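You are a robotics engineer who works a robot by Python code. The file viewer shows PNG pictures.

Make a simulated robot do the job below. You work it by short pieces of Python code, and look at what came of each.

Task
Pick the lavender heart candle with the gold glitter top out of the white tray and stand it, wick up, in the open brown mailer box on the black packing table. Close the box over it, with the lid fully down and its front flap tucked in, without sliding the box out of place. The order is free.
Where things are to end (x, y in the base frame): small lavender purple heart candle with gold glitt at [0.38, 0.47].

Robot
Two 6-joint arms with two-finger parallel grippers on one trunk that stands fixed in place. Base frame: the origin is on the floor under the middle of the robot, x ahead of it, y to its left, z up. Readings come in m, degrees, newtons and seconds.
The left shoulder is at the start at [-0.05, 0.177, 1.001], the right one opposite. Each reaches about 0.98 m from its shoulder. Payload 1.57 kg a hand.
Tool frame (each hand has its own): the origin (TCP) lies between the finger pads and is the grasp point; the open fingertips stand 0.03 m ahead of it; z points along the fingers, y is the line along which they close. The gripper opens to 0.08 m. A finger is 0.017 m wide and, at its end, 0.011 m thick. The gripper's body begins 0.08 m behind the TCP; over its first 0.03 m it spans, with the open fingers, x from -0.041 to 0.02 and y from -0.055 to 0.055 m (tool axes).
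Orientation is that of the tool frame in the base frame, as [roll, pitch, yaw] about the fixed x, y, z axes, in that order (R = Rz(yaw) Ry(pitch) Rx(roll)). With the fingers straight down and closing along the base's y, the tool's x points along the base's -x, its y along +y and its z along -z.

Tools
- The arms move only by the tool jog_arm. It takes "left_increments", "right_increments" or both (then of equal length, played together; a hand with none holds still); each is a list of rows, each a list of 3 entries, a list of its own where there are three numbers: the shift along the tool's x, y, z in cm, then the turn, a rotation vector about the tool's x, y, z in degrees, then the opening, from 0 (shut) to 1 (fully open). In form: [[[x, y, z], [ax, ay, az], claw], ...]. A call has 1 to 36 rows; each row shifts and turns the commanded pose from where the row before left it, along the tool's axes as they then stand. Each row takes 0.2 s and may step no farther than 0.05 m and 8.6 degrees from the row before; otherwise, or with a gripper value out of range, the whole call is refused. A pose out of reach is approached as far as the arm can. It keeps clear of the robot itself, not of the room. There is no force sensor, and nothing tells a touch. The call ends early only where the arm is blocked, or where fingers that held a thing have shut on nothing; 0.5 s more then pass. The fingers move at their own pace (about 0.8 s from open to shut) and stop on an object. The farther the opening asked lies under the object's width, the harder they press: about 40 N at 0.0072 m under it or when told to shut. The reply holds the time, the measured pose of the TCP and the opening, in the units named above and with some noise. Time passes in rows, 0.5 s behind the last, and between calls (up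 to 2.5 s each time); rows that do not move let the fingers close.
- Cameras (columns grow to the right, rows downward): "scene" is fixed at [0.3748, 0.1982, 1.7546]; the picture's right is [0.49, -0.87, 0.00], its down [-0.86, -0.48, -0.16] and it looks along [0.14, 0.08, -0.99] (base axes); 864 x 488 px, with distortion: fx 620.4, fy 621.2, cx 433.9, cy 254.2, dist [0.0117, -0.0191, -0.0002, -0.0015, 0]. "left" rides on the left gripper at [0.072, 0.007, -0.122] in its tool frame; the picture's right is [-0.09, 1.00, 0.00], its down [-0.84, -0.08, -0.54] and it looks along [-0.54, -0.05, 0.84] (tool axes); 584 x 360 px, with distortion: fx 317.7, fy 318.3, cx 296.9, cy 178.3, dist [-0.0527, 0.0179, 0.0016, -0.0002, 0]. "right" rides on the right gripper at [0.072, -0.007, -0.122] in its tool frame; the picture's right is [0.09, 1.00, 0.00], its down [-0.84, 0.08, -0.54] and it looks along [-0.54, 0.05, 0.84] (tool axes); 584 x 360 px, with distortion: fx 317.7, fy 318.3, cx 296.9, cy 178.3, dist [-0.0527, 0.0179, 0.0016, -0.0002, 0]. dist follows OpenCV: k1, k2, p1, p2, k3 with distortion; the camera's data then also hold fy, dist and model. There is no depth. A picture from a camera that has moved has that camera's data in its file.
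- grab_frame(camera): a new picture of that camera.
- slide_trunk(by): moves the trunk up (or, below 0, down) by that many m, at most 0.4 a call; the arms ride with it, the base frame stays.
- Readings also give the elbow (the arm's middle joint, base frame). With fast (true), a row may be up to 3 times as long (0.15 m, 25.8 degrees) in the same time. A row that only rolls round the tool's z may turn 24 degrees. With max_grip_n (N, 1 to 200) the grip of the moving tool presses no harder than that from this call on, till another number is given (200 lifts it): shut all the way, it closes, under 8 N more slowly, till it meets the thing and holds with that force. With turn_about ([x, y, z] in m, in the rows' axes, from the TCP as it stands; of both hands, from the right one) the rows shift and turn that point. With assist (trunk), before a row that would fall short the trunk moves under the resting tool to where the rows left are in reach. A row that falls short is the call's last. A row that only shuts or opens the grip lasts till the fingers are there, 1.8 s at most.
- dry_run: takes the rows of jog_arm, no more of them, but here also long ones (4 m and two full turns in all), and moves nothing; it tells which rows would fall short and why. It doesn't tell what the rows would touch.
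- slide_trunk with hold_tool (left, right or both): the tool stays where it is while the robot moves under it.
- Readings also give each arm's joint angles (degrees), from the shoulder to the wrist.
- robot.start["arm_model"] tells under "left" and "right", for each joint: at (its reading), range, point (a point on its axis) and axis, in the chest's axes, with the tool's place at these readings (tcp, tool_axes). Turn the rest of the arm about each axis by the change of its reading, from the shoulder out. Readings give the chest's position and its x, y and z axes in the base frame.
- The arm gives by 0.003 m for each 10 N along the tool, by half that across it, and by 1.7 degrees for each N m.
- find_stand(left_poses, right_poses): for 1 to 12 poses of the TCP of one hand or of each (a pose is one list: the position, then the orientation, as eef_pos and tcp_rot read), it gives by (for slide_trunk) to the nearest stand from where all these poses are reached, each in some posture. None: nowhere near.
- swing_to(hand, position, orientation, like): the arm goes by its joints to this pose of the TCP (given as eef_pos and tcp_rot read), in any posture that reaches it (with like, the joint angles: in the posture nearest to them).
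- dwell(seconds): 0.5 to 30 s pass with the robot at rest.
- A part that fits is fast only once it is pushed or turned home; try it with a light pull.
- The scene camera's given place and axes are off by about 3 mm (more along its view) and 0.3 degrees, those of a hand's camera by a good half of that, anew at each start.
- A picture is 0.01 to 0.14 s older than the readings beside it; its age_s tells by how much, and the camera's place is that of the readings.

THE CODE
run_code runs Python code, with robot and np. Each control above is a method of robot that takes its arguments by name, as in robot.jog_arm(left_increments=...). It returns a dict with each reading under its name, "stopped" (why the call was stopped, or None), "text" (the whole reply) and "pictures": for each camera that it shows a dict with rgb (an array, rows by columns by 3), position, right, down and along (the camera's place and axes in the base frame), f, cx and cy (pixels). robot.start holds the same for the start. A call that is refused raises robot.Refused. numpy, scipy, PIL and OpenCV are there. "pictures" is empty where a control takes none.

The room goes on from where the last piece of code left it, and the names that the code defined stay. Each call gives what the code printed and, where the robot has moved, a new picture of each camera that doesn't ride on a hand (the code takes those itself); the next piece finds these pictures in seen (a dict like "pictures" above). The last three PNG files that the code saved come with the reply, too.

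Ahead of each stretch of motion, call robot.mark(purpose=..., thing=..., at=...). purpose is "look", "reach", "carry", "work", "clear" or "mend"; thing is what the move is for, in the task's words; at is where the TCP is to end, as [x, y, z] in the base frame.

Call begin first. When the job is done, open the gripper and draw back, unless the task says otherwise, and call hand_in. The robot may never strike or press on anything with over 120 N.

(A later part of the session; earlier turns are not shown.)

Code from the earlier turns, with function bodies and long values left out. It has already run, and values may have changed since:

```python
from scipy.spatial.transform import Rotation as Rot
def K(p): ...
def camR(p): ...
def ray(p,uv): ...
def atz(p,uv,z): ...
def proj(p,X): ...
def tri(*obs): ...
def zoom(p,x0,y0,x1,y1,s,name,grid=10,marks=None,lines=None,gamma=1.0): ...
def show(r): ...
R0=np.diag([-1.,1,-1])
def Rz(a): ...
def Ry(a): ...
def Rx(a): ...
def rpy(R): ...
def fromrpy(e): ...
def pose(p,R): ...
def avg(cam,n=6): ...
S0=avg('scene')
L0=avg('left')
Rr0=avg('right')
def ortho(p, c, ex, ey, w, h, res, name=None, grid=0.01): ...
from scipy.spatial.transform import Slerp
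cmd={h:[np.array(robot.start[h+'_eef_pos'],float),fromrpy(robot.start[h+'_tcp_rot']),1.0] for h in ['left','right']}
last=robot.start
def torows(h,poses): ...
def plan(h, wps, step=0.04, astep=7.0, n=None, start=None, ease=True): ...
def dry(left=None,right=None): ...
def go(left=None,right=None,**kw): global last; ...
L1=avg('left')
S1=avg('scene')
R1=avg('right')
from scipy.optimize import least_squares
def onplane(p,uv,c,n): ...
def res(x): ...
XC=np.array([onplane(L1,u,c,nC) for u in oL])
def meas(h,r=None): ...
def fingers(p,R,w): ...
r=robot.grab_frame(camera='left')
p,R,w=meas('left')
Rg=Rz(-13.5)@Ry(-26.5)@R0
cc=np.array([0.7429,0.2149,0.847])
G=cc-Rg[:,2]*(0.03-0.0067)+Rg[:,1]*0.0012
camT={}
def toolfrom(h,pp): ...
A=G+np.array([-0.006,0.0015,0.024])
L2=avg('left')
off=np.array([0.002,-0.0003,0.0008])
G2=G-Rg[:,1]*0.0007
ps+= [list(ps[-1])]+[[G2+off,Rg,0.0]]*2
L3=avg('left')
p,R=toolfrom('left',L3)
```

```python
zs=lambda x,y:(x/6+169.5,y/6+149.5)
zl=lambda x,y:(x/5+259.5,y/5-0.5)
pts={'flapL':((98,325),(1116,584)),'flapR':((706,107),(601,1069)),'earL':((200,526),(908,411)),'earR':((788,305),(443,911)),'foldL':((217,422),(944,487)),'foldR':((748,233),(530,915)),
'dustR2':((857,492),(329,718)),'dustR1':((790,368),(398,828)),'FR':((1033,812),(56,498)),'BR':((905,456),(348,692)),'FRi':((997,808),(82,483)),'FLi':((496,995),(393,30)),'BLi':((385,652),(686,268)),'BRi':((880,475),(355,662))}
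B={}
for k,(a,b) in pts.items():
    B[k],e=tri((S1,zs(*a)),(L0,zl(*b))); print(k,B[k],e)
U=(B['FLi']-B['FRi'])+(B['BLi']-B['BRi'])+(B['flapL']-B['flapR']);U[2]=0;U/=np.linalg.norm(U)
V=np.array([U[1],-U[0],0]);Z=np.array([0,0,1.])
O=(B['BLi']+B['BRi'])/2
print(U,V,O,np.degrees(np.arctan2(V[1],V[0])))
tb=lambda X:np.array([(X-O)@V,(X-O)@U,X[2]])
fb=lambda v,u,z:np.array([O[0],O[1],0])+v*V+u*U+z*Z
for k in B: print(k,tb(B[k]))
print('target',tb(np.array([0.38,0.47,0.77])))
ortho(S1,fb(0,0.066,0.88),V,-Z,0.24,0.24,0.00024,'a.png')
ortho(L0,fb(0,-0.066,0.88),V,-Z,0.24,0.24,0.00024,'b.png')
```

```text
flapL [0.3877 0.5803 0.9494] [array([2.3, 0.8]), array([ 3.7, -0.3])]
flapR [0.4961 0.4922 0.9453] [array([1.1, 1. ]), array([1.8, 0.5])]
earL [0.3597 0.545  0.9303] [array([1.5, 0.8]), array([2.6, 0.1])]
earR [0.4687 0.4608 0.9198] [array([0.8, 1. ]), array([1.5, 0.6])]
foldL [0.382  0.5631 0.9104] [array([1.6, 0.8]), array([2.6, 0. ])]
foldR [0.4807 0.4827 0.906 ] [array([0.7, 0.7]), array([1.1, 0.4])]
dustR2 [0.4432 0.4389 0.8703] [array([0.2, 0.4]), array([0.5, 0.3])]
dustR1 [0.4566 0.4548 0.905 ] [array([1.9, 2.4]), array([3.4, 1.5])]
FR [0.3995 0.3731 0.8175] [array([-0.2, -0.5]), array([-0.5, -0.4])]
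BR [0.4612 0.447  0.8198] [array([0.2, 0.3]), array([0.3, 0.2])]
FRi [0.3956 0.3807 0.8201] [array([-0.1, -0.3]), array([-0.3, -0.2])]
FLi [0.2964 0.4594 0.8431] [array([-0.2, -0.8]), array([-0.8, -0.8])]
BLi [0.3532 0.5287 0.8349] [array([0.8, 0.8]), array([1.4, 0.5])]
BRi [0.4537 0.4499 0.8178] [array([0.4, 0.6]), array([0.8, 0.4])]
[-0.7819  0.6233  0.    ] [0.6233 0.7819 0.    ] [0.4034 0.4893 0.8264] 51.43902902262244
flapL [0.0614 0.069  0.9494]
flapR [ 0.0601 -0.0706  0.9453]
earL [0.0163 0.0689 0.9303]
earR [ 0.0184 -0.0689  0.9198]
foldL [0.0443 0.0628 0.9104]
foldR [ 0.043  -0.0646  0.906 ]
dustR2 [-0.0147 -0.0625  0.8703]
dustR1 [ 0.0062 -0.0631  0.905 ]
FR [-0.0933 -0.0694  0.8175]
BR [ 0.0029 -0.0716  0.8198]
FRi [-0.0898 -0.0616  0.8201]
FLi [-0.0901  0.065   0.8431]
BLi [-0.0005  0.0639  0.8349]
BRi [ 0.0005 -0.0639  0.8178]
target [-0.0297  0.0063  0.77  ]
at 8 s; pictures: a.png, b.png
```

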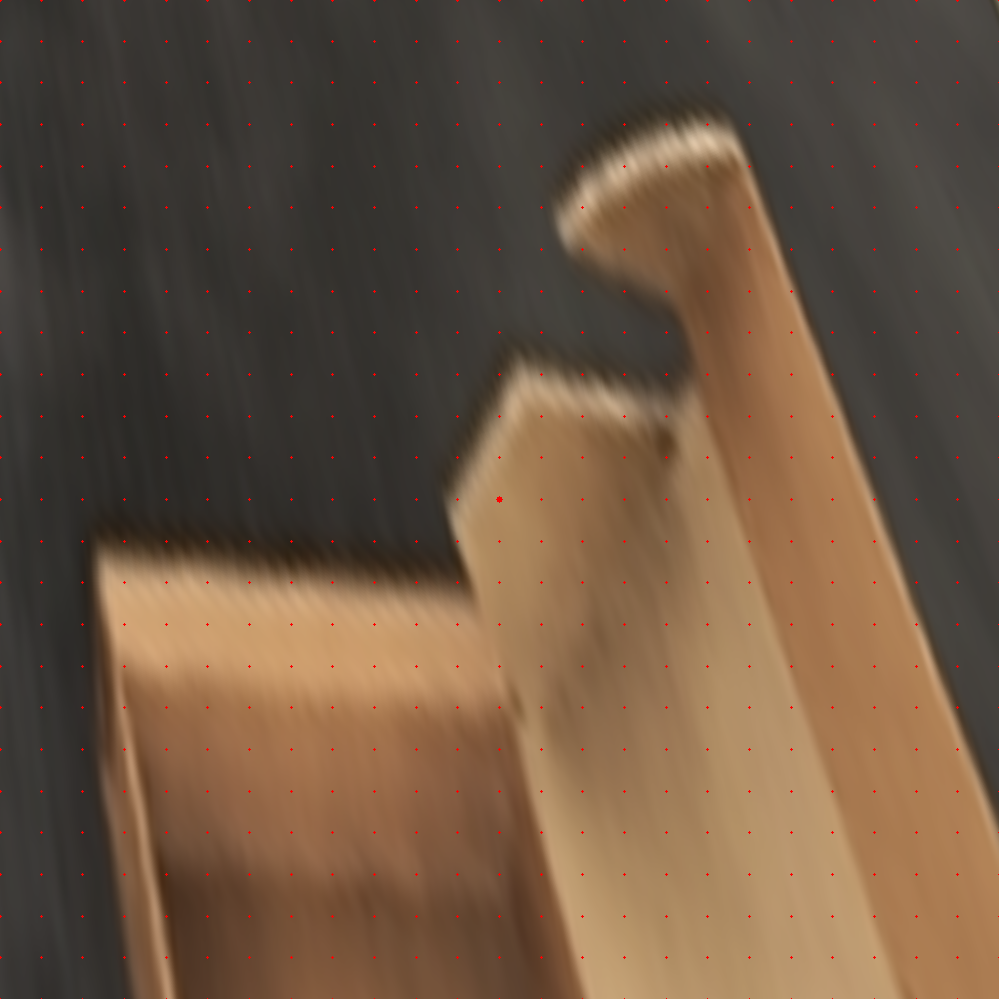

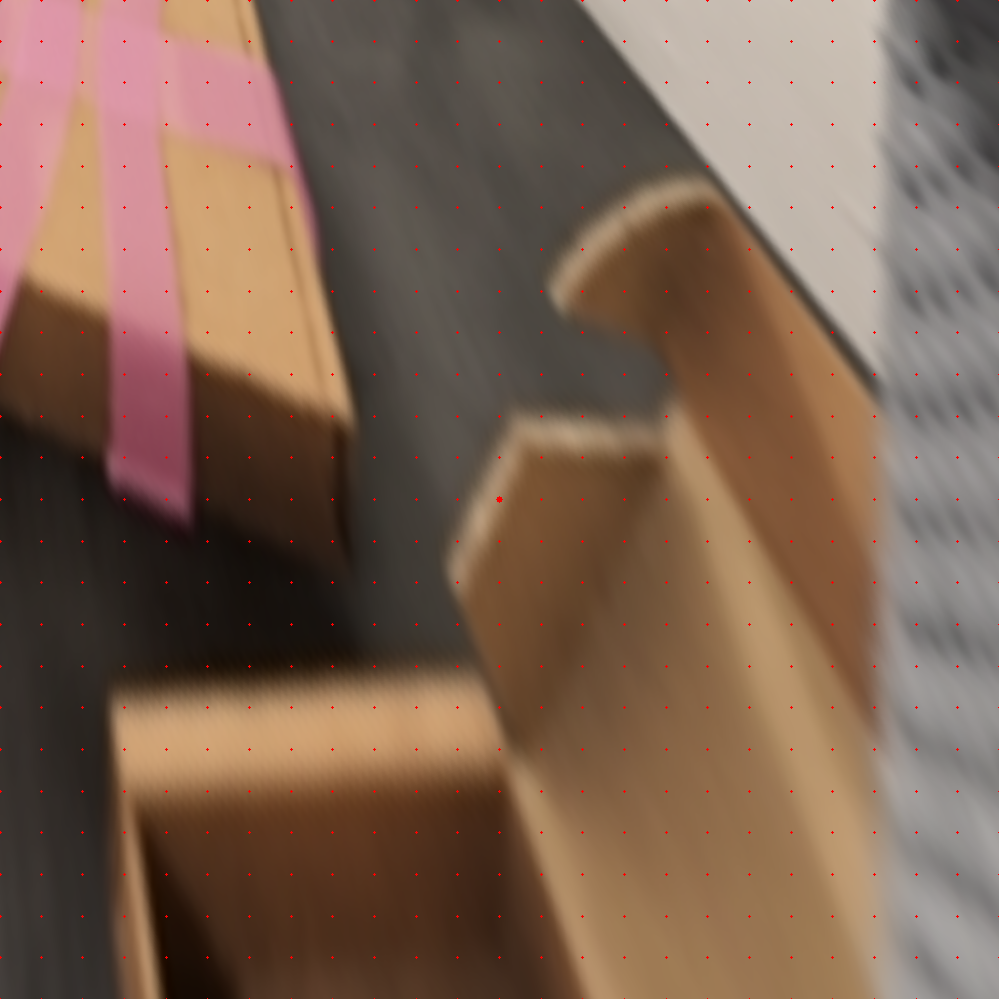

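```python
def setbox(yaw,o):
    global U,V,O,byaw
    byaw=yaw;V=np.array([np.cos(np.radians(yaw)),np.sin(np.radians(yaw)),0]);U=np.array([-V[1],V[0],0]);O=np.array([o[0],o[1],0.])
setbox(50.5,[0.404,0.490])
Rp=Rz(byaw)@Ry(-26.5)@R0
p0=cmd['left'][0]
lift=[[p0+np.array([-0.001,0,0.006]),Rg,0],[p0+np.array([-0.003,0.001,0.02]),Rg,0],[p0+np.array([-0.01,0.002,0.04]),Rg,0]]
ps=lift+plan('left',[[p0+np.array([-0.06,0.015,0.075]),Rz(-5)@Ry(-26.5)@R0,0],[fb(-0.11,-0.16,0.94),Rz(36)@Ry(-26.5)@R0,0],[fb(-0.115,-0.055,0.915),Rp,0]],start=lift[-1],step=0.03,ease=False)
e=ps[-1];q=ps[-2]
ps=ps[:-1]+[[q[0]*.3+e[0]*.7,Slerp([0,1],Rot.from_matrix([q[1],e[1]]))(.7).as_matrix(),0],e]
dry(ps)
robot.mark(purpose='carry',thing='lavender heart candle with the gold glitter top',at=[0.373,0.461,0.80])
go(ps)
L4=avg('left');S4=avg('scene')
zoom(L4,0,0,584,360,2,'a.png',grid=50,gamma=0.8)
zoom(S4,470,10,690,250,4,'b.png')
```

```text
dry: every row is in reach
left rows 18 err mm [-2.4  0.3 -0.2] deg [-0.21  0.06  0.26]
None
t: 12.1
left_eef_pos: [0.3709, 0.3666, 0.9148]
left_tcp_rot: [-179.9, 26.3, -129.2]
left_gripper_width: 0.0375
left_joint angles: [18.6, 0.7, 0.0, 125.8, -13.1, 60.8, 37.0]
left_elbow: [0.0005, 0.1763, 1.3408]
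right_eef_pos: [0.5483, 0.0084, 1.163]
right_tcp_rot: [-180.0, 0.1, -179.9]
right_gripper_width: 0.08
right_joint angles: [-18.8, 43.3, 0.0, 48.7, -2.5, 82.7, 18.9]
right_elbow: [0.2034, -0.1023, 1.2186]
left joints allow a turn about the tool's z of: [210.0, -130.0]
trunk travel left (down, up): [-0.283, 0.045]
chest position: [-0.0807, 0.0003, 1.0057]
chest axes: [[0.9909, 0.0, -0.1343], [0.0, 1.0, 0.0], [0.1343, 0.0, 0.9909]]
at 12 s; pictures: scene, a.png, b.png
```

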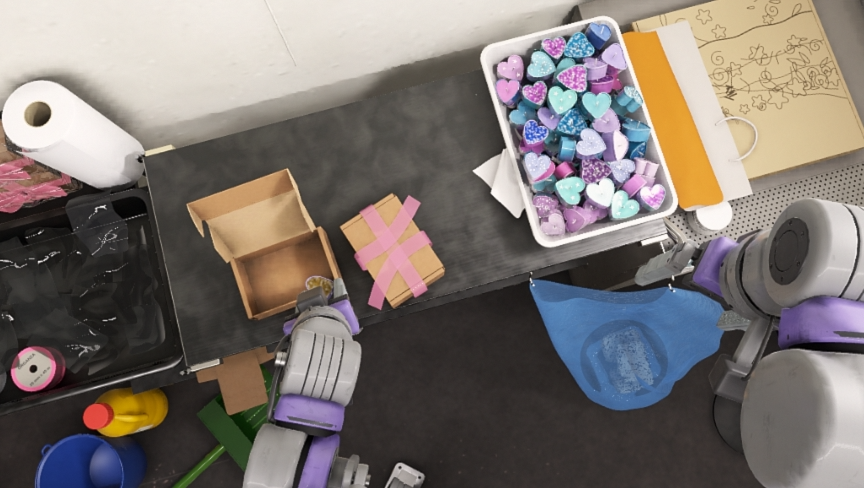

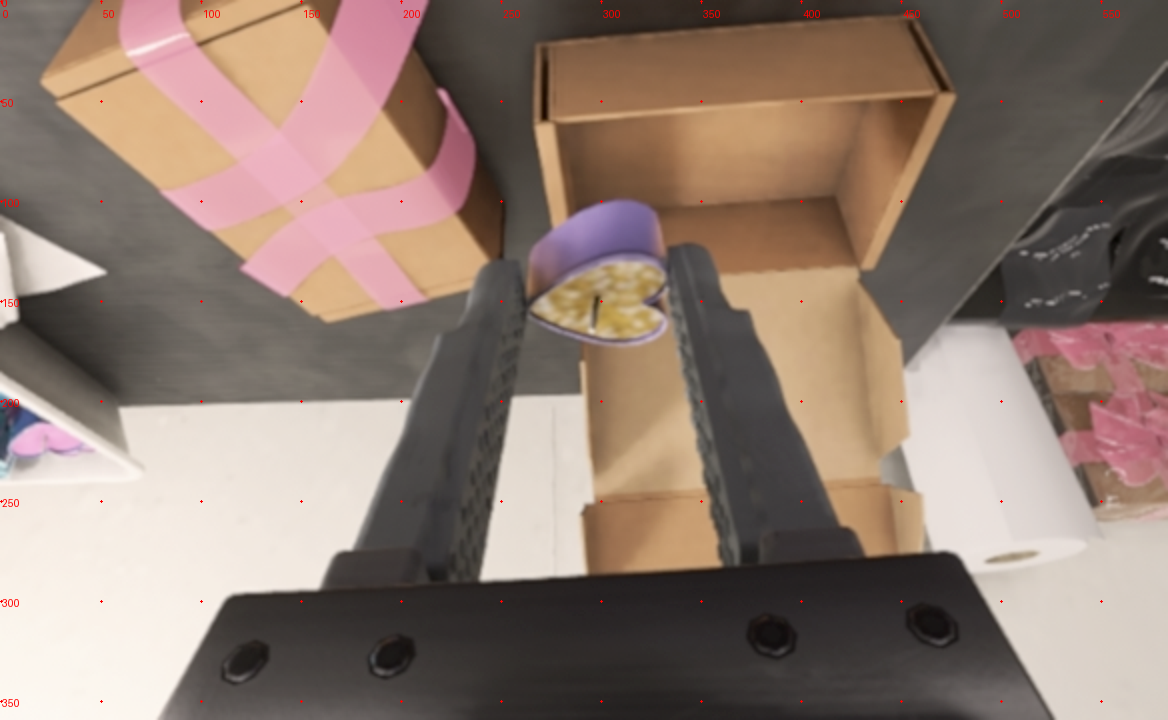

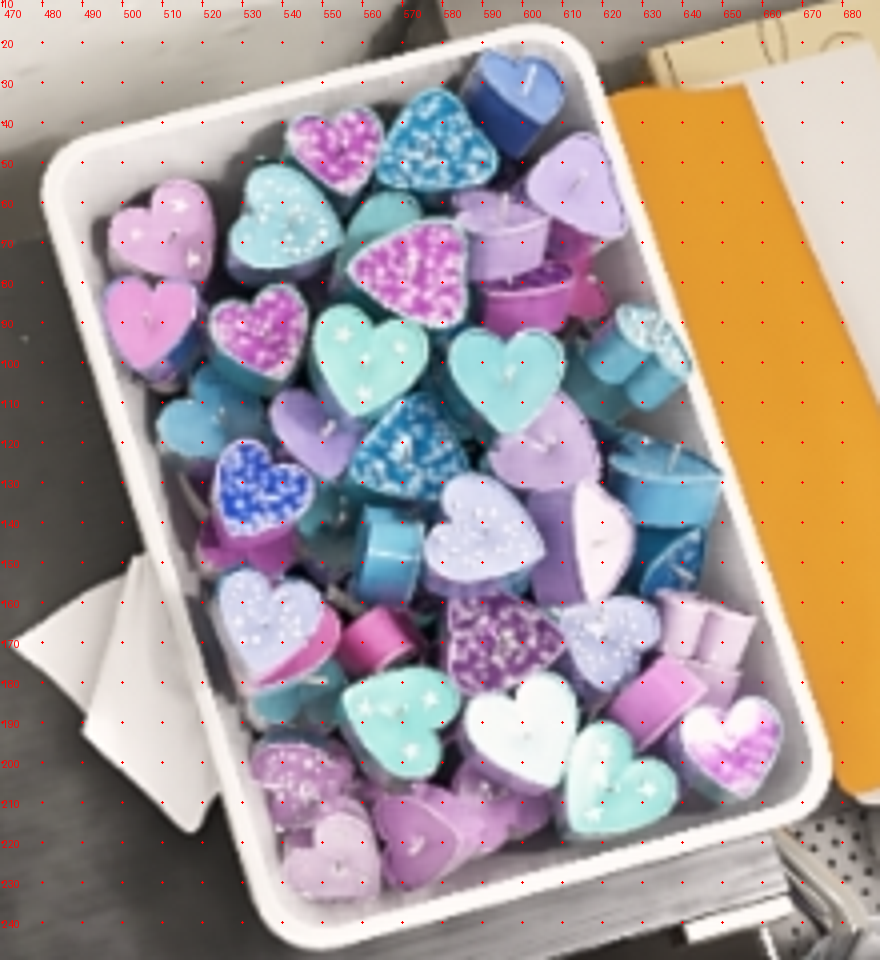

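```python
zoom(L4,255,0,490,150,6,'a.png',gamma=0.9)
zoom(L4,270,110,490,295,6,'b.png',gamma=1.3)
```

```text
at 12 s; pictures: a.png, b.png
```

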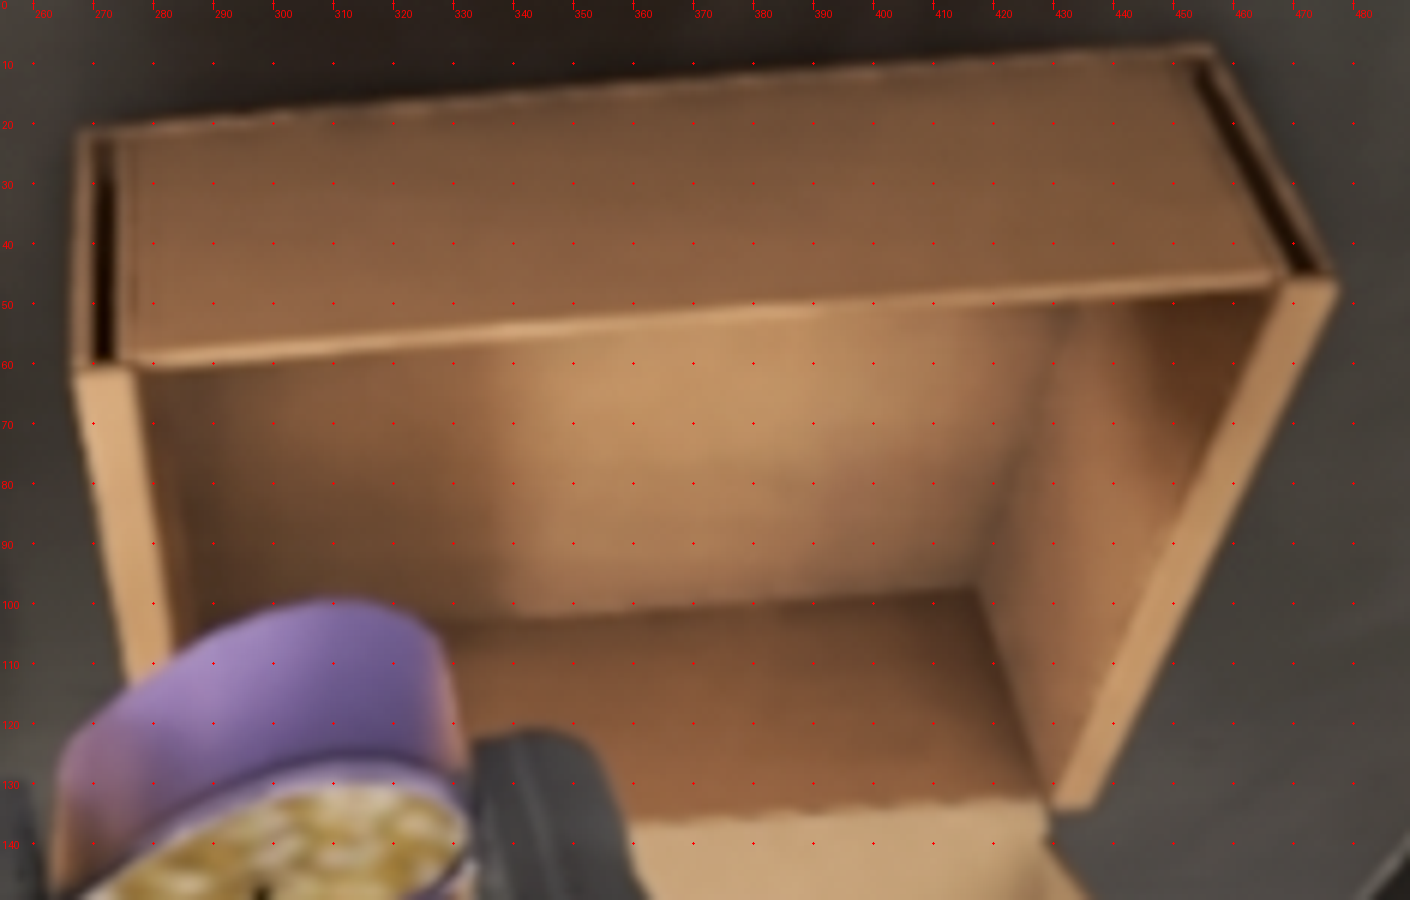

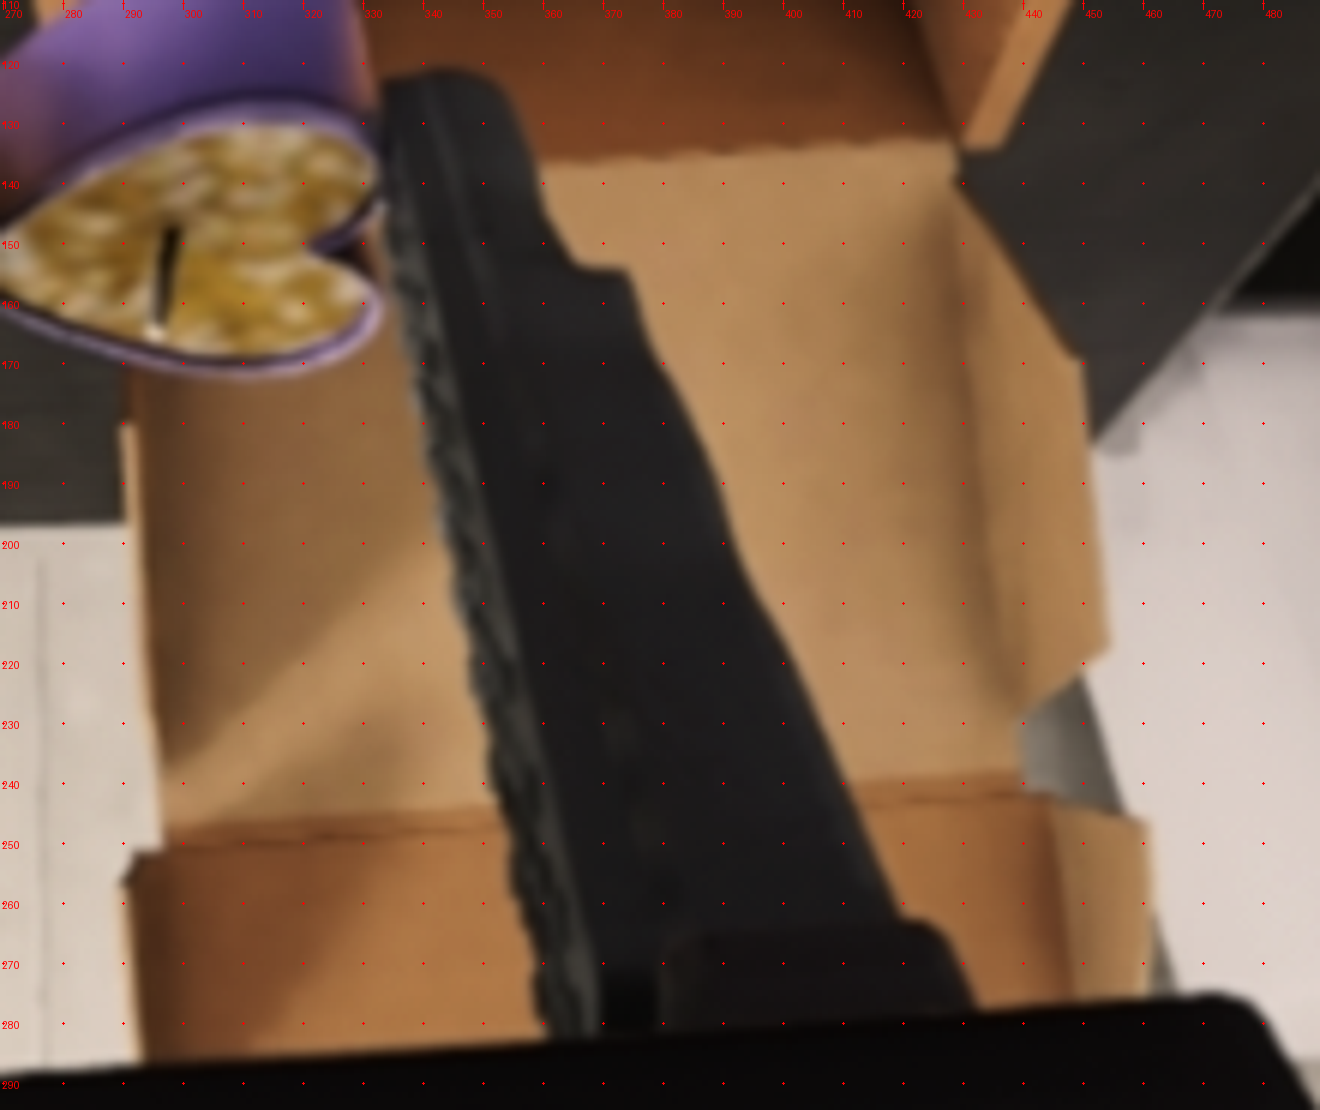

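```python
za=lambda x,y:(x/6+254.5,y/6-0.5); zb=lambda x,y:(x/6+269.5,y/6+109.5)
obs=[('FT',-1,'L4',za(71,375)),('FT',1,'L4',za(1340,284)),('FT',1,'S1',zs(473,1013)),('FT',-1,'S1',zs(1029,807)),('FT',-1,'L0',zl(56,498)),
('FB',-1,'L4',za(76,128)),('FB',1,'L4',za(1213,42)),('FB',-1,'S1',zs(1053,828)),('FB',1,'S1',zs(530,1021)),('FB',-1,'L0',zl(72,437)),
('BT',1,'L4',za(1092,809)),('BT',-1,'S1',zs(905,456)),('BT',-1,'L0',zl(348,692)),('BT',1,'L0',zl(715,247)),
('BI',1,'L4',za(977,588)),('BI',1,'S1',zs(440,682)),('BI',1,'L0',zl(640,235)),
('H',1,'L4',za(1043,799)),('H',1,'S1',zs(385,652)),('H',1,'L0',zl(686,268)),('H',-1,'L0',zl(355,662)),
('D2',1,'L4',zb(1082,362)),('D2',-1,'L4',zb(120,424)),('D2',1,'S1',zs(343,679)),('D2',-1,'S1',zs(857,492)),('D2',-1,'L0',zl(329,718)),
('D1',1,'L4',zb(1110,650)),('D1',1,'S1',zs(270,590)),('D1',-1,'L0',zl(398,828)),
('F',1,'L4',zb(1022,771)),('F',-1,'L4',zb(162,829)),('F',1,'S1',zs(217,422)),('F',-1,'S1',zs(748,233)),('F',1,'L0',zl(944,487)),('F',-1,'L0',zl(530,915)),
('E',1,'L4',zb(1149,820)),('E',-1,'L4',zb(120,885)),('E',1,'S1',zs(200,526)),('E',1,'L0',zl(908,411)),('E',-1,'L0',zl(443,911)),
('T',1,'S1',zs(98,325)),('T',-1,'S1',zs(706,107)),('T',1,'L0',zl(1116,584)),('T',-1,'L0',zl(601,1069))]
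PIC={'L4':L4,'S1':S1,'L0':L0}
def corr(p,d):
    q=dict(p);Rc=camR(p);q['position']=p['position']+Rc@d[:3];Rn=Rc@Rot.from_rotvec(d[3:]).as_matrix()
    q['right'],q['down'],q['along']=Rn.T;return q
def bundle(obs):
    names=sorted({o[0] for o in obs})
    def rs(x):
        setbox(x[2],x[:2]); Q={k:corr(p,x[3:9] if k[0]=='S' else x[9:15]) for k,p in PIC.items()}
        out=[]
        for n,s,k,uv in obs:
            i=15+3*names.index(n); out+=list((proj(Q[k],fb(x[i],s*x[i+1],x[i+2]))[0]-uv)/0.6)
        out+=list(x[3:9]/[.003,.003,.005,.005,.005,.005])+list(x[9:15]/[.0015,.0015,.0025,.003,.003,.003])
        out.append(x[15+3*names.index('H')]/1e-5)
        return out
    x0=np.r_[0.404,0.49,50.5,np.zeros(12),np.tile([0,0.06,0.85],len(names))]
    f=least_squares(rs,x0,x_scale='jac'); f=least_squares(rs,f.x,loss='soft_l1',x_scale='jac'); rs(f.x)
    print(f.x[:3],f.x[3:9],f.x[9:15]); M={n:f.x[15+3*i:18+3*i] for i,n in enumerate(names)}
    for n in M: print(n,M[n])
    print([(o[:3],np.round(f.fun[2*i:2*i+2]*.6,1)) for i,o in enumerate(obs) if np.abs(f.fun[2*i:2*i+2]).max()>1.7])
    return f.x,M
xb,M=bundle(obs)
print(tb(np.array([0.38,0.47,0.77])))
```

```text
[ 0.4056  0.4927 49.9329] [ 0.0003 -0.0005  0.0025 -0.0011  0.0027  0.002 ] [-0.0006 -0.001  -0.005   0.      0.0002 -0.0002]
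BI [-0.0005  0.0659  0.7646]
BT [0.0023 0.0738 0.8105]
D1 [0.0023 0.0659 0.8957]
D2 [-0.0154  0.0657  0.8606]
E [0.0161 0.0705 0.915 ]
F [0.0431 0.0655 0.8981]
FB [-0.0948  0.0734  0.7618]
FT [-0.0947  0.0735  0.8106]
H [0.     0.0658 0.8096]
T [0.0593 0.0711 0.9411]
[(('FB', -1, 'L0'), array([-0.3,  1.6]))]
[-0.0338  0.005   0.77  ]
at 12 s; pictures: none, as the robot has not moved
```

```python
import inspect
def bundle(obs,sl=(.0015,.0015,.001,.003,.003,.003)):
    names=sorted({o[0] for o in obs})
    def rs(x):
        setbox(x[2],x[:2]); Q={k:corr(p,x[3:9] if k[0]=='S' else x[9:15]) for k,p in PIC.items()}
        out=[]
        for n,s,k,uv in obs:
            i=15+3*names.index(n); out+=list((proj(Q[k],fb(x[i],s*x[i+1],x[i+2]))[0]-uv)/0.8)
        out+=list(x[3:9]/[.003,.003,.005,.005,.005,.005])+list(x[9:15]/np.array(sl))
        out.append(x[15+3*names.index('H')]/1e-5)
        return out
    x0=np.r_[0.404,0.49,50.5,np.zeros(12),np.tile([0,0.06,0.85],len(names))]
    f=least_squares(rs,x0,x_scale='jac'); f=least_squares(rs,f.x,loss='soft_l1',x_scale='jac'); rs(f.x)
    print(f.x[:3],f.x[3:9],f.x[9:15],f.cost); M={n:f.x[15+3*i:18+3*i] for i,n in enumerate(names)}
    for n in M: print(n,M[n])
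    return f.x,M
xb,M=bundle(obs)
zoom(L4,245,90,355,185,10,'a.png',gamma=0.9)
zoom(S4,295,265,355,315,16,'b.png',gamma=0.8)
```

```text
[ 0.4058  0.493  49.9216] [-0.0001 -0.0003  0.0093 -0.0006  0.0015  0.0019] [-0.0002 -0.002  -0.0013  0.0008  0.0015  0.0001] 10.335194301939126
BI [-0.0004  0.0655  0.7638]
BT [0.0023 0.0733 0.8093]
D1 [0.0024 0.0655 0.8938]
D2 [-0.0153  0.0651  0.8591]
E [0.0161 0.07   0.9129]
F [0.043  0.065  0.8961]
FB [-0.0942  0.0727  0.7615]
FT [-0.0941  0.0728  0.8098]
H [0.     0.0654 0.8084]
T [0.0589 0.0707 0.9392]
at 12 s; pictures: a.png, b.png
```

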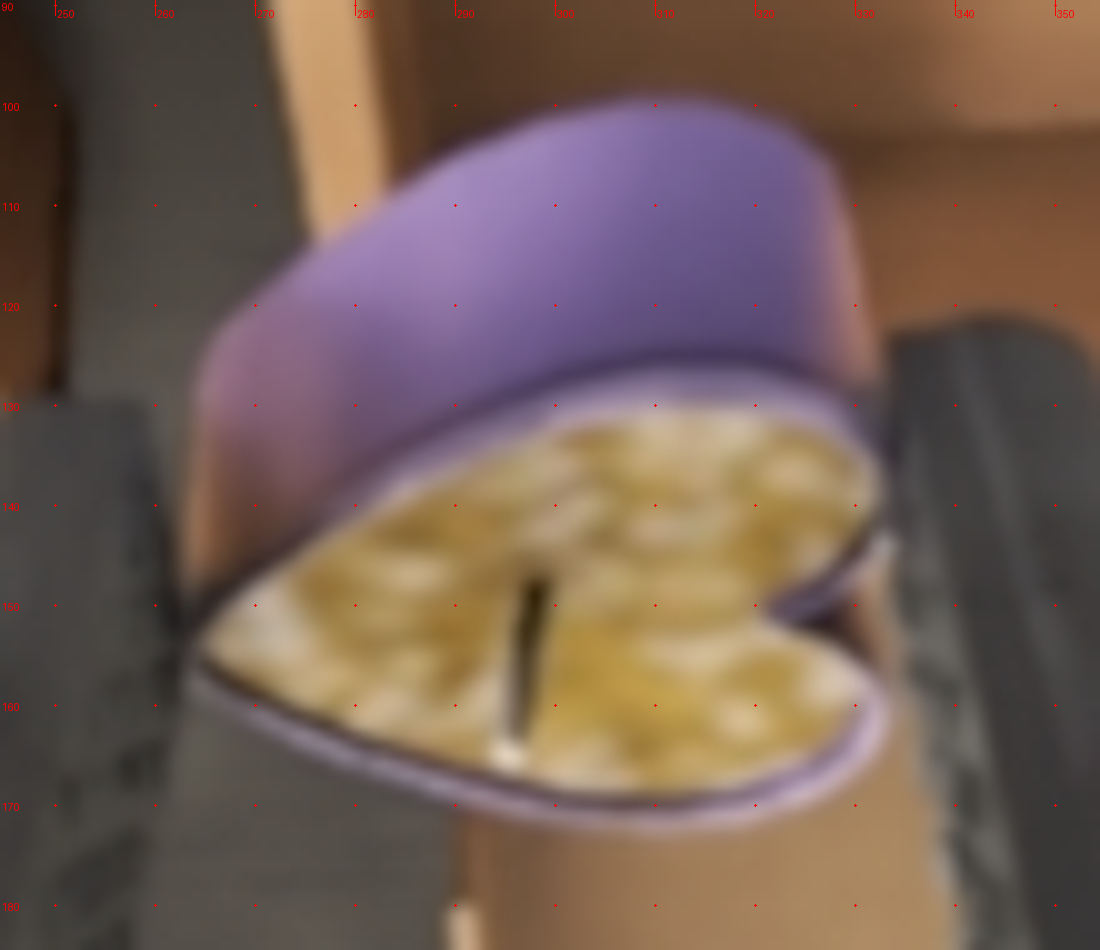

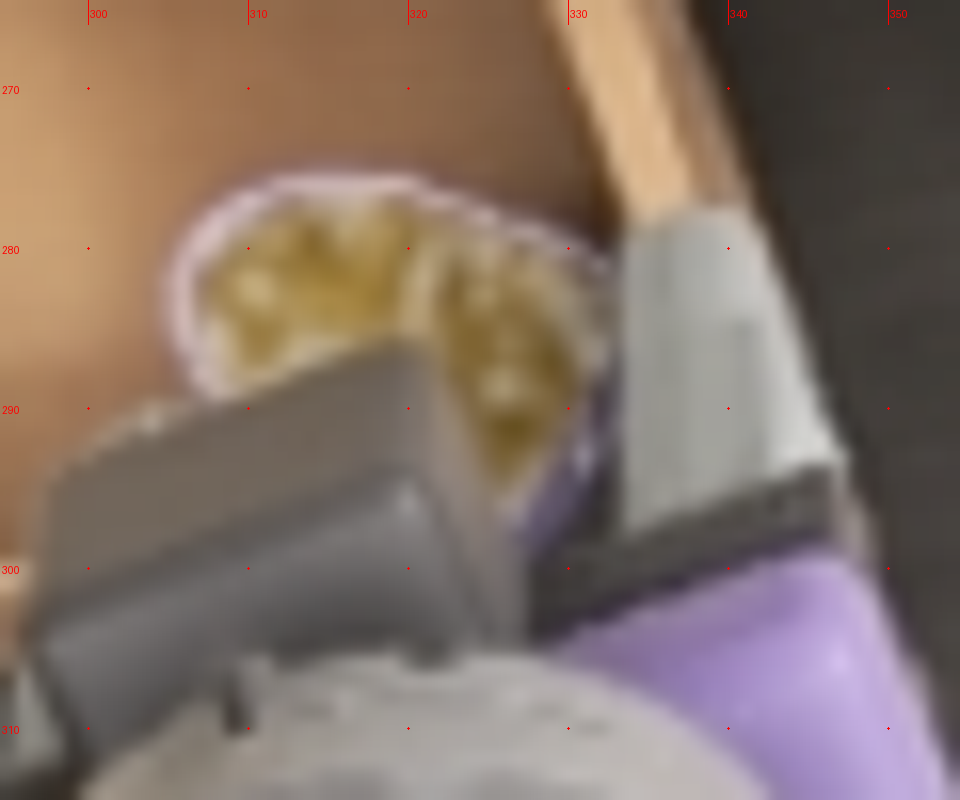

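```python
p,R=toolfrom('left',L4)
fw=R[:,2]*[1,1,0];fw/=np.linalg.norm(fw)
print('bottom',onplane(L4,(311,99),p+fw*(0.0105-0.0185),fw)-p,'top',onplane(L4,(311,126),p+fw*(0.0105-0.0185),fw)-p,'far top',onplane(L4,(311,172),p+fw*(0.0105+0.0185),fw)-p)
Rp=Rz(byaw)@Ry(-27)@R0
off=np.array([0.001,0,0.0012])
PL=fb(-0.045,0.004,0.796)
ps=plan('left',[[fb(-0.06,-0.002,0.878),Rp,0],[fb(-0.047,0.004,0.835)+off,Rp,0],[PL+off+[0,0,0.004],Rp,0]],step=0.02)+[[PL+off,Rp,0]]
robot.mark(purpose='carry',thing='lavender heart candle with the gold glitter top',at=[float(x) for x in PL])
go(ps)
L5=avg('left');S5=avg('scene'); print(tb(toolfrom('left',L5)[0]))
zoom(L5,0,0,584,360,2,'a.png',grid=50,gamma=0.8)
zoom(L5,245,90,355,185,10,'b.png',gamma=0.7)
```

```text
bottom [-0.011  -0.0014 -0.0325] top [-0.0102 -0.002  -0.0159] far top [ 0.0145  0.0256 -0.0147]
left rows 12 err mm [-0.4 -1.   3.2] deg [ 0.27  0.01 -0.23]
None
t: 14.8
left_eef_pos: [0.3743, 0.4602, 0.8004]
left_tcp_rot: [179.8, 27.2, -130.4]
left_gripper_width: 0.0377
left_joint angles: [30.0, 24.9, 0.0, 148.0, -6.7, 57.9, 23.2]
left_elbow: [0.1165, 0.2505, 1.293]
right_eef_pos: [0.5482, 0.0064, 1.1632]
right_tcp_rot: [179.9, 0.1, -180.0]
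right_gripper_width: 0.08
right_joint angles: [-18.8, 43.2, 0.0, 48.8, -2.5, 82.7, 18.9]
right_elbow: [0.2029, -0.1002, 1.2208]
left joints allow a turn about the tool's z of: [190.0, -150.0]
trunk travel left (down, up): [-0.283, 0.045]
chest position: [-0.0809, -0.0009, 1.0055]
chest axes: [[0.991, 0.0001, -0.1337], [0.0, 1.0, 0.0008], [0.1337, -0.0008, 0.991]]
[-0.046   0.0023  0.8006]
at 15 s; pictures: scene, a.png, b.png
```

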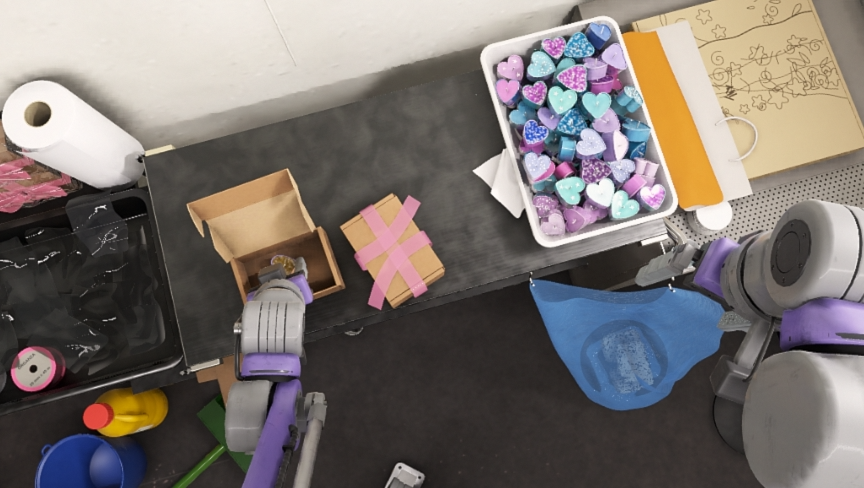

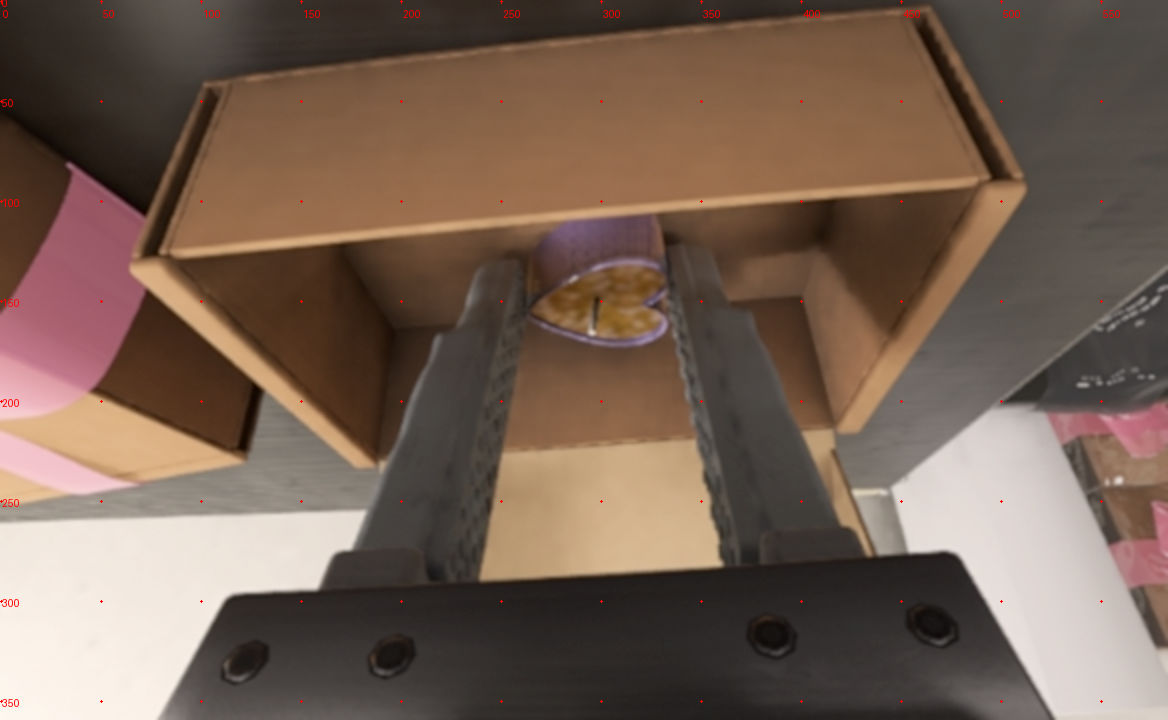

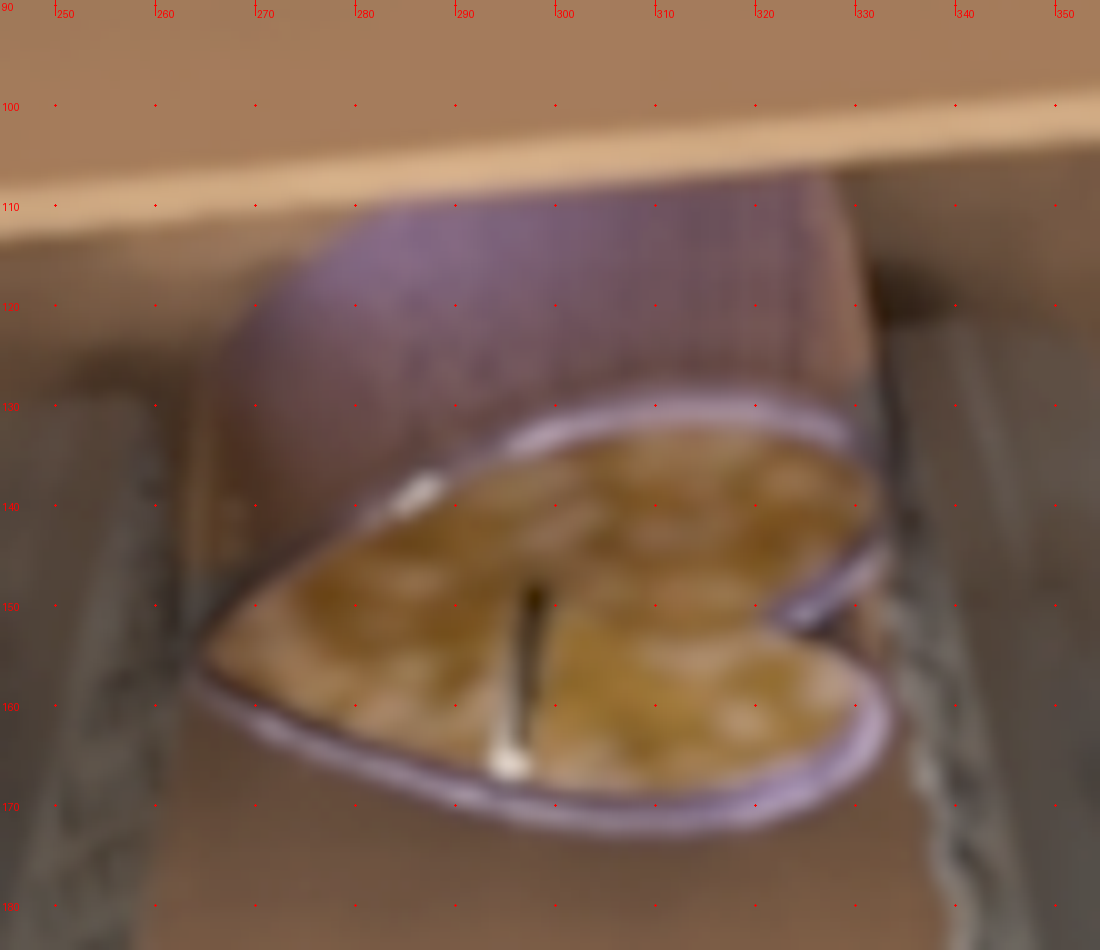

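```python
zoom(L5,55,30,215,245,5,'a.png',gamma=0.8)
zoom(L5,380,0,530,285,4,'b.png',gamma=0.8)
```

```text
at 15 s; pictures: a.png, b.png
```

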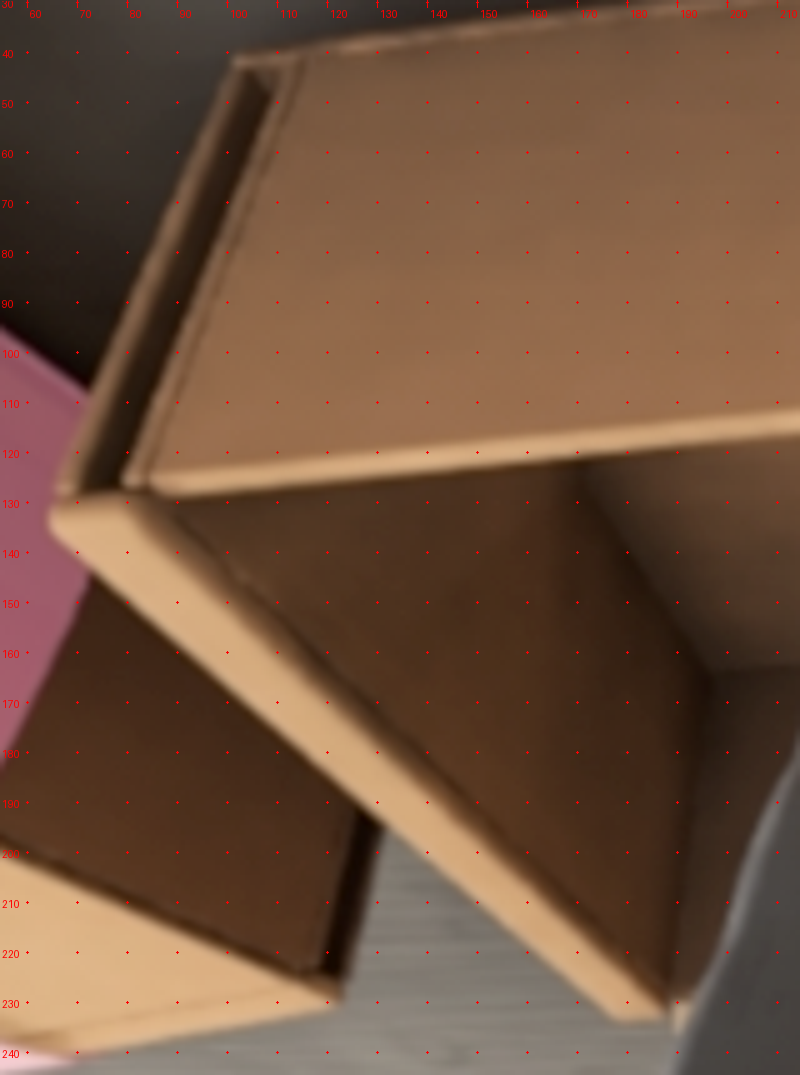

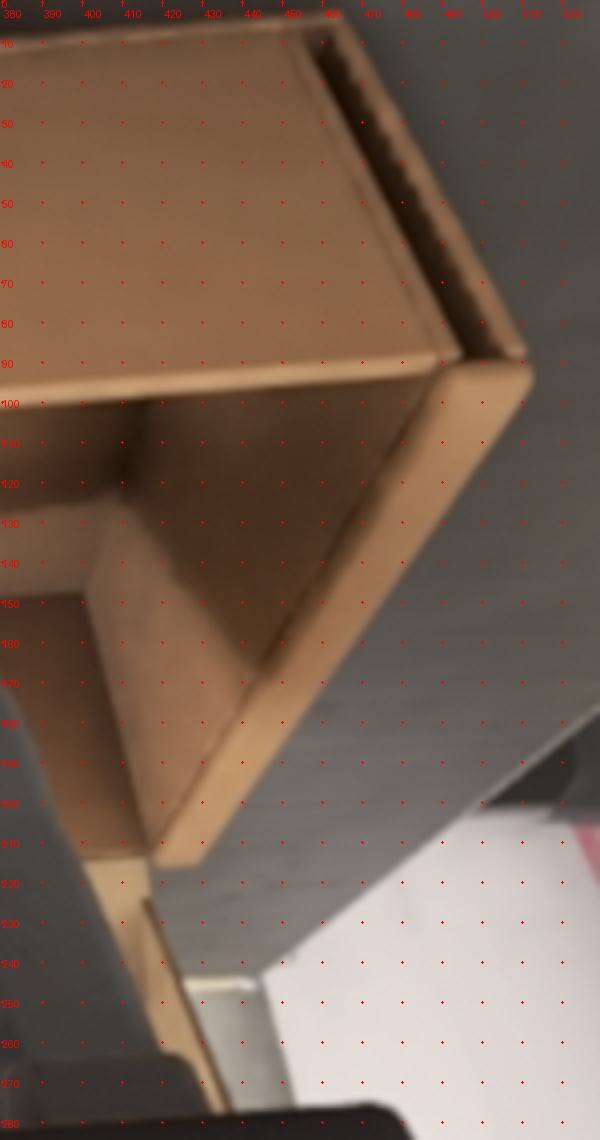

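```python
z5a=lambda x,y:(x/5+54.5,y/5+29.5); z5b=lambda x,y:(x/4+379.5,y/4-0.5)
PIC['L5']=L5
obs5=[('FT',-1,'L5',z5a(47,520)),('FT',1,'L5',z5b(535,378)),('FB',-1,'L5',z5a(234,56)),('FB',1,'L5',z5b(343,13)),('BT',-1,'L5',z5a(612,1021)),('BT',1,'L5',z5b(198,866)),('BI',-1,'L5',z5a(712,673)),('BI',1,'L5',z5b(85,592)),('H',1,'L5',z5b(149,857)),('H',-1,'L5',z5a(671,1002))]
xb,M=bundle(obs+obs5,sl=(.002,.002,.003,.004,.004,.004))
for n,s,k,uv in obs+obs5:
    q=corr(PIC[k],xb[3:9] if k[0]=='S' else xb[9:15]); e=proj(q,fb(M[n][0],s*M[n][1],M[n][2]))[0]-uv
    if np.abs(e).max()>0.9: print(n,s,k,e)
```

```text
[ 0.4051  0.4926 49.678 ] [ 0.0003 -0.0004  0.0025 -0.002   0.0023  0.0046] [ 0.0021  0.0001 -0.0056  0.0041 -0.0068 -0.0002] 16.66251848216654
BI [-0.0005  0.0662  0.7633]
BT [0.0023 0.0738 0.8099]
D1 [0.0025 0.0661 0.8957]
D2 [-0.0154  0.0655  0.861 ]
E [0.0163 0.0705 0.9152]
F [0.0433 0.0654 0.8982]
FB [-0.095   0.0733  0.7624]
FT [-0.094   0.0735  0.81  ]
H [0.     0.066  0.8089]
T [0.0597 0.0711 0.941 ]
FT -1 L0 [1.303 0.687]
FB -1 L0 [-0.0021  1.6371]
F 1 L4 [-1.2118  0.6954]
E -1 L4 [-1.2006  0.0039]
BT 1 L5 [1.0394 0.1993]
at 15 s; pictures: none, as the robot has not moved
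```

```python
Sc=lambda p:corr(p,xb[3:9]); Lc=lambda p:corr(p,xb[9:15])
X,e=tri((Sc(S1),(296,66)),(Lc(L4),(276.3,203)));print('wall',tb(X),e)
X,e=tri((Sc(S1),(38,113)),(Lc(L4),(506,278)));print('roll top',tb(X),e)
for uv in [(144,155),(300,115),(480,70),(230,355),(350,321),(530,270)]: print(uv,tb(atz(Sc(S1),uv,0.762)))
for uv in [(340,227),(393,194),(445,272),(393,309),(370,304)]: print('gift',tb(atz(Sc(S1),uv,0.812)))
HV,HZ=0.001,0.8095
def lidpts(th,ph):
    e=np.array([-np.cos(np.radians(th)),np.sin(np.radians(th))]);n=np.array([e[1],-e[0]])
    a=th-ph;e2=np.array([-np.cos(np.radians(a)),np.sin(np.radians(a))]);n2=np.array([e2[1],-e2[0]])
    H=np.array([HV,HZ]);F=H+0.0982*e
    P3=lambda q,u:fb(q[0],u,q[1])
    Ls=[[P3(H,-.0655),P3(F,-.0655),P3(F,.0655),P3(H,.0655),P3(H,-.0655)],[P3(F,-.0705),P3(F+.046*e2,-.0705),P3(F+.046*e2,.0705),P3(F,.0705)]]
    for s in (-1,1):
        Ls.append([P3(F+e2*a_-n2*b_,s*.0705) for a_,b_ in [(.003,0),(.0062,.0313),(.02,.027),(.033,.018),(.046,0)]])
        Ls.append([P3(H+e*a_-n*b_,s*.0655) for a_,b_ in [(.006,0),(.039,.037),(.078,.036),(.091,0)]])
    return [np.array(l) for l in Ls]
def boxlines():
    return [np.array([fb(v,u,0.81) for v,u in [(-.0945,-.0735),(-.0945,.0735),(.0023,.0735),(.0023,-.0735),(-.0945,-.0735)]]),np.array([fb(-.0945,u,z) for u,z in [(-.0735,.81),(-.0735,.762),(.0735,.762),(.0735,.81)]])]
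def dense(Ls): return np.concatenate([np.linspace(a,b,40) for l in Ls for a,b in zip(l[:-1],l[1:])])
def handdist(p,R,g,X):
    q=(X-p)@R;w=g*0.04
    bx=[((-.0085,w,-.01),(.0085,w+.012,.03)),((-.0085,-w-.012,-.01),(.0085,-w,.03)),((-.012,w,-.08),(.012,w+.022,-.01)),((-.012,-w-.022,-.08),(.012,-w,-.01)),((-.041,-.055,-.11),(.02,.055,-.08)),((-.045,-.055,-.26),(.045,.055,-.11)),((.03,-.03,-.16),(.1,.035,-.1))]
    return [round(1000*np.linalg.norm(np.maximum(np.maximum(np.array(a)-q,q-np.array(b)),0),axis=1).min()) for a,b in bx]
def RL(lean,dy=0): return Rz(byaw+dy)@Ry(-lean)@R0
def tip(v,u,z,R): return fb(v,u,z)-0.03*R[:,2]
def lidpush(th,lean,r=0.076,gap=0.0,u=0.003):
    R=RL(lean);t=np.radians(th);e=-np.cos(t)*V+np.sin(t)*Z;n=np.sin(t)*V+np.cos(t)*Z
    c=fb(HV,u,HZ)+r*e+(0.0015+gap)*n    # front edge of the tips
    c=c+n*max(0,0.017*(n@R[:,0]))
    return [c-R@np.array([0.0085,0,0.03]),R,gL]
gL=0.62
p0,Rp_,_=cmd['left']
rel=[[p0+[0,0,0.003],Rp_,0.5],[p0+[0,0,0.0035],Rp_,gL],[p0+[0,0,0.004],Rp_,gL],[p0+[0,0,0.006],Rp_,gL]]
up=plan('left',[[tip(-0.036,0.004,0.81,RL(25)),RL(25),gL],[tip(-0.025,0.004,0.89,RL(10)),RL(10),gL],[tip(0.02,0.003,0.958,RL(-6)),RL(-6),gL],[tip(0.065,0.003,0.966,RL(-13)),RL(-13),gL],[tip(0.083,0.003,0.94,RL(-17)),RL(-17),gL],lidpush(116,-22,gap=0.010)],start=rel[-1],step=0.025,astep=5)
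XL=dense(lidpts(116,5))
for q in up: print(tb(q[0]+.03*q[1][:,2]),handdist(*q,XL),tb(q[0]-.22*q[1][:,2]))
dry(rel+up)
```

```text
wall [ 0.3179 -0.1175  0.7112] [array([-0.1,  0. ]), array([-0.1, -0. ])]
roll top [0.2845 0.2504 0.887 ] [array([-0.7,  0.5]), array([-0.8, -0. ])]
(144, 155) [0.2293 0.1647 0.762 ]
(300, 115) [ 0.2054 -0.0985  0.762 ]
(480, 70) [ 0.1748 -0.41    0.762 ]
(230, 355) [-0.1317  0.1305  0.762 ]
(350, 321) [-0.1477 -0.0633  0.762 ]
(530, 270) [-0.1723 -0.3616  0.762 ]
gift [-0.0108 -0.1018  0.812 ]
gift [ 0.0098 -0.1963  0.812 ]
gift [-0.1332 -0.229   0.812 ]
gift [-0.1583 -0.1354  0.812 ]
gift [-0.139  -0.1053  0.812 ]
[-0.0309  0.003   0.7796] [34, 33, 40, 41, 43, 65, 107] [-0.1437  0.0026  1.0027]
[-0.0332  0.0034  0.7888] [31, 31, 38, 41, 48, 70, 111] [-0.1438  0.0031  1.013 ]
[-0.0356  0.004   0.8042] [29, 29, 34, 38, 55, 80, 117] [-0.1427  0.0039  1.0301]
[-0.0364  0.004   0.8253] [35, 35, 30, 34, 64, 87, 124] [-0.1307  0.004   1.0568]
[-0.0342  0.004   0.8487] [28, 35, 35, 39, 69, 93, 128] [-0.111   0.004   1.0866]
[-0.0297  0.004   0.8717] [27, 35, 38, 42, 76, 102, 135] [-0.0886  0.004   1.1146]
[-0.0241  0.004   0.893 ] [29, 36, 45, 49, 85, 112, 139] [-0.0648  0.004   1.1397]
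[-0.0154  0.0038  0.9157] [34, 40, 49, 53, 97, 126, 146] [-0.0369  0.0038  1.1647]
[-0.0027  0.0035  0.9376] [38, 44, 56, 59, 110, 139, 154] [-0.0049  0.0035  1.1876]
[0.0124 0.0031 0.9538] [40, 42, 62, 62, 120, 150, 161] [0.0296 0.0031 1.2033]
[0.0308 0.0029 0.961 ] [29, 29, 60, 60, 126, 156, 159] [0.0648 0.0029 1.2087]
[0.0548 0.003  0.9652] [23, 23, 63, 63, 133, 163, 158] [0.1035 0.003  1.2104]
[0.0735 0.003  0.961 ] [23, 23, 63, 63, 133, 163, 155] [0.1356 0.003  1.2032]
[0.0829 0.003  0.9381] [14, 14, 45, 45, 114, 144, 134] [0.1566 0.003  1.177 ]
[0.0807 0.003  0.9173] [18, 18, 28, 28, 95, 124, 114] [0.1609 0.003  1.1541]
[0.0738 0.003  0.8972] [19, 19, 16, 16, 74, 104, 94] [0.1599 0.003  1.1319]
[0.0641 0.003  0.8821] [16, 16, 13, 13, 57, 87, 77] [0.1544 0.003  1.1152]
[0.0558 0.003  0.8728] [12, 12, 9, 9, 45, 75, 66] [0.1486 0.003  1.1049]
[0.0525 0.003  0.8696] [10, 10, 7, 7, 41, 71, 62] [0.1462 0.003  1.1014]
dry: every row is in reach
at 15 s; pictures: scene
```

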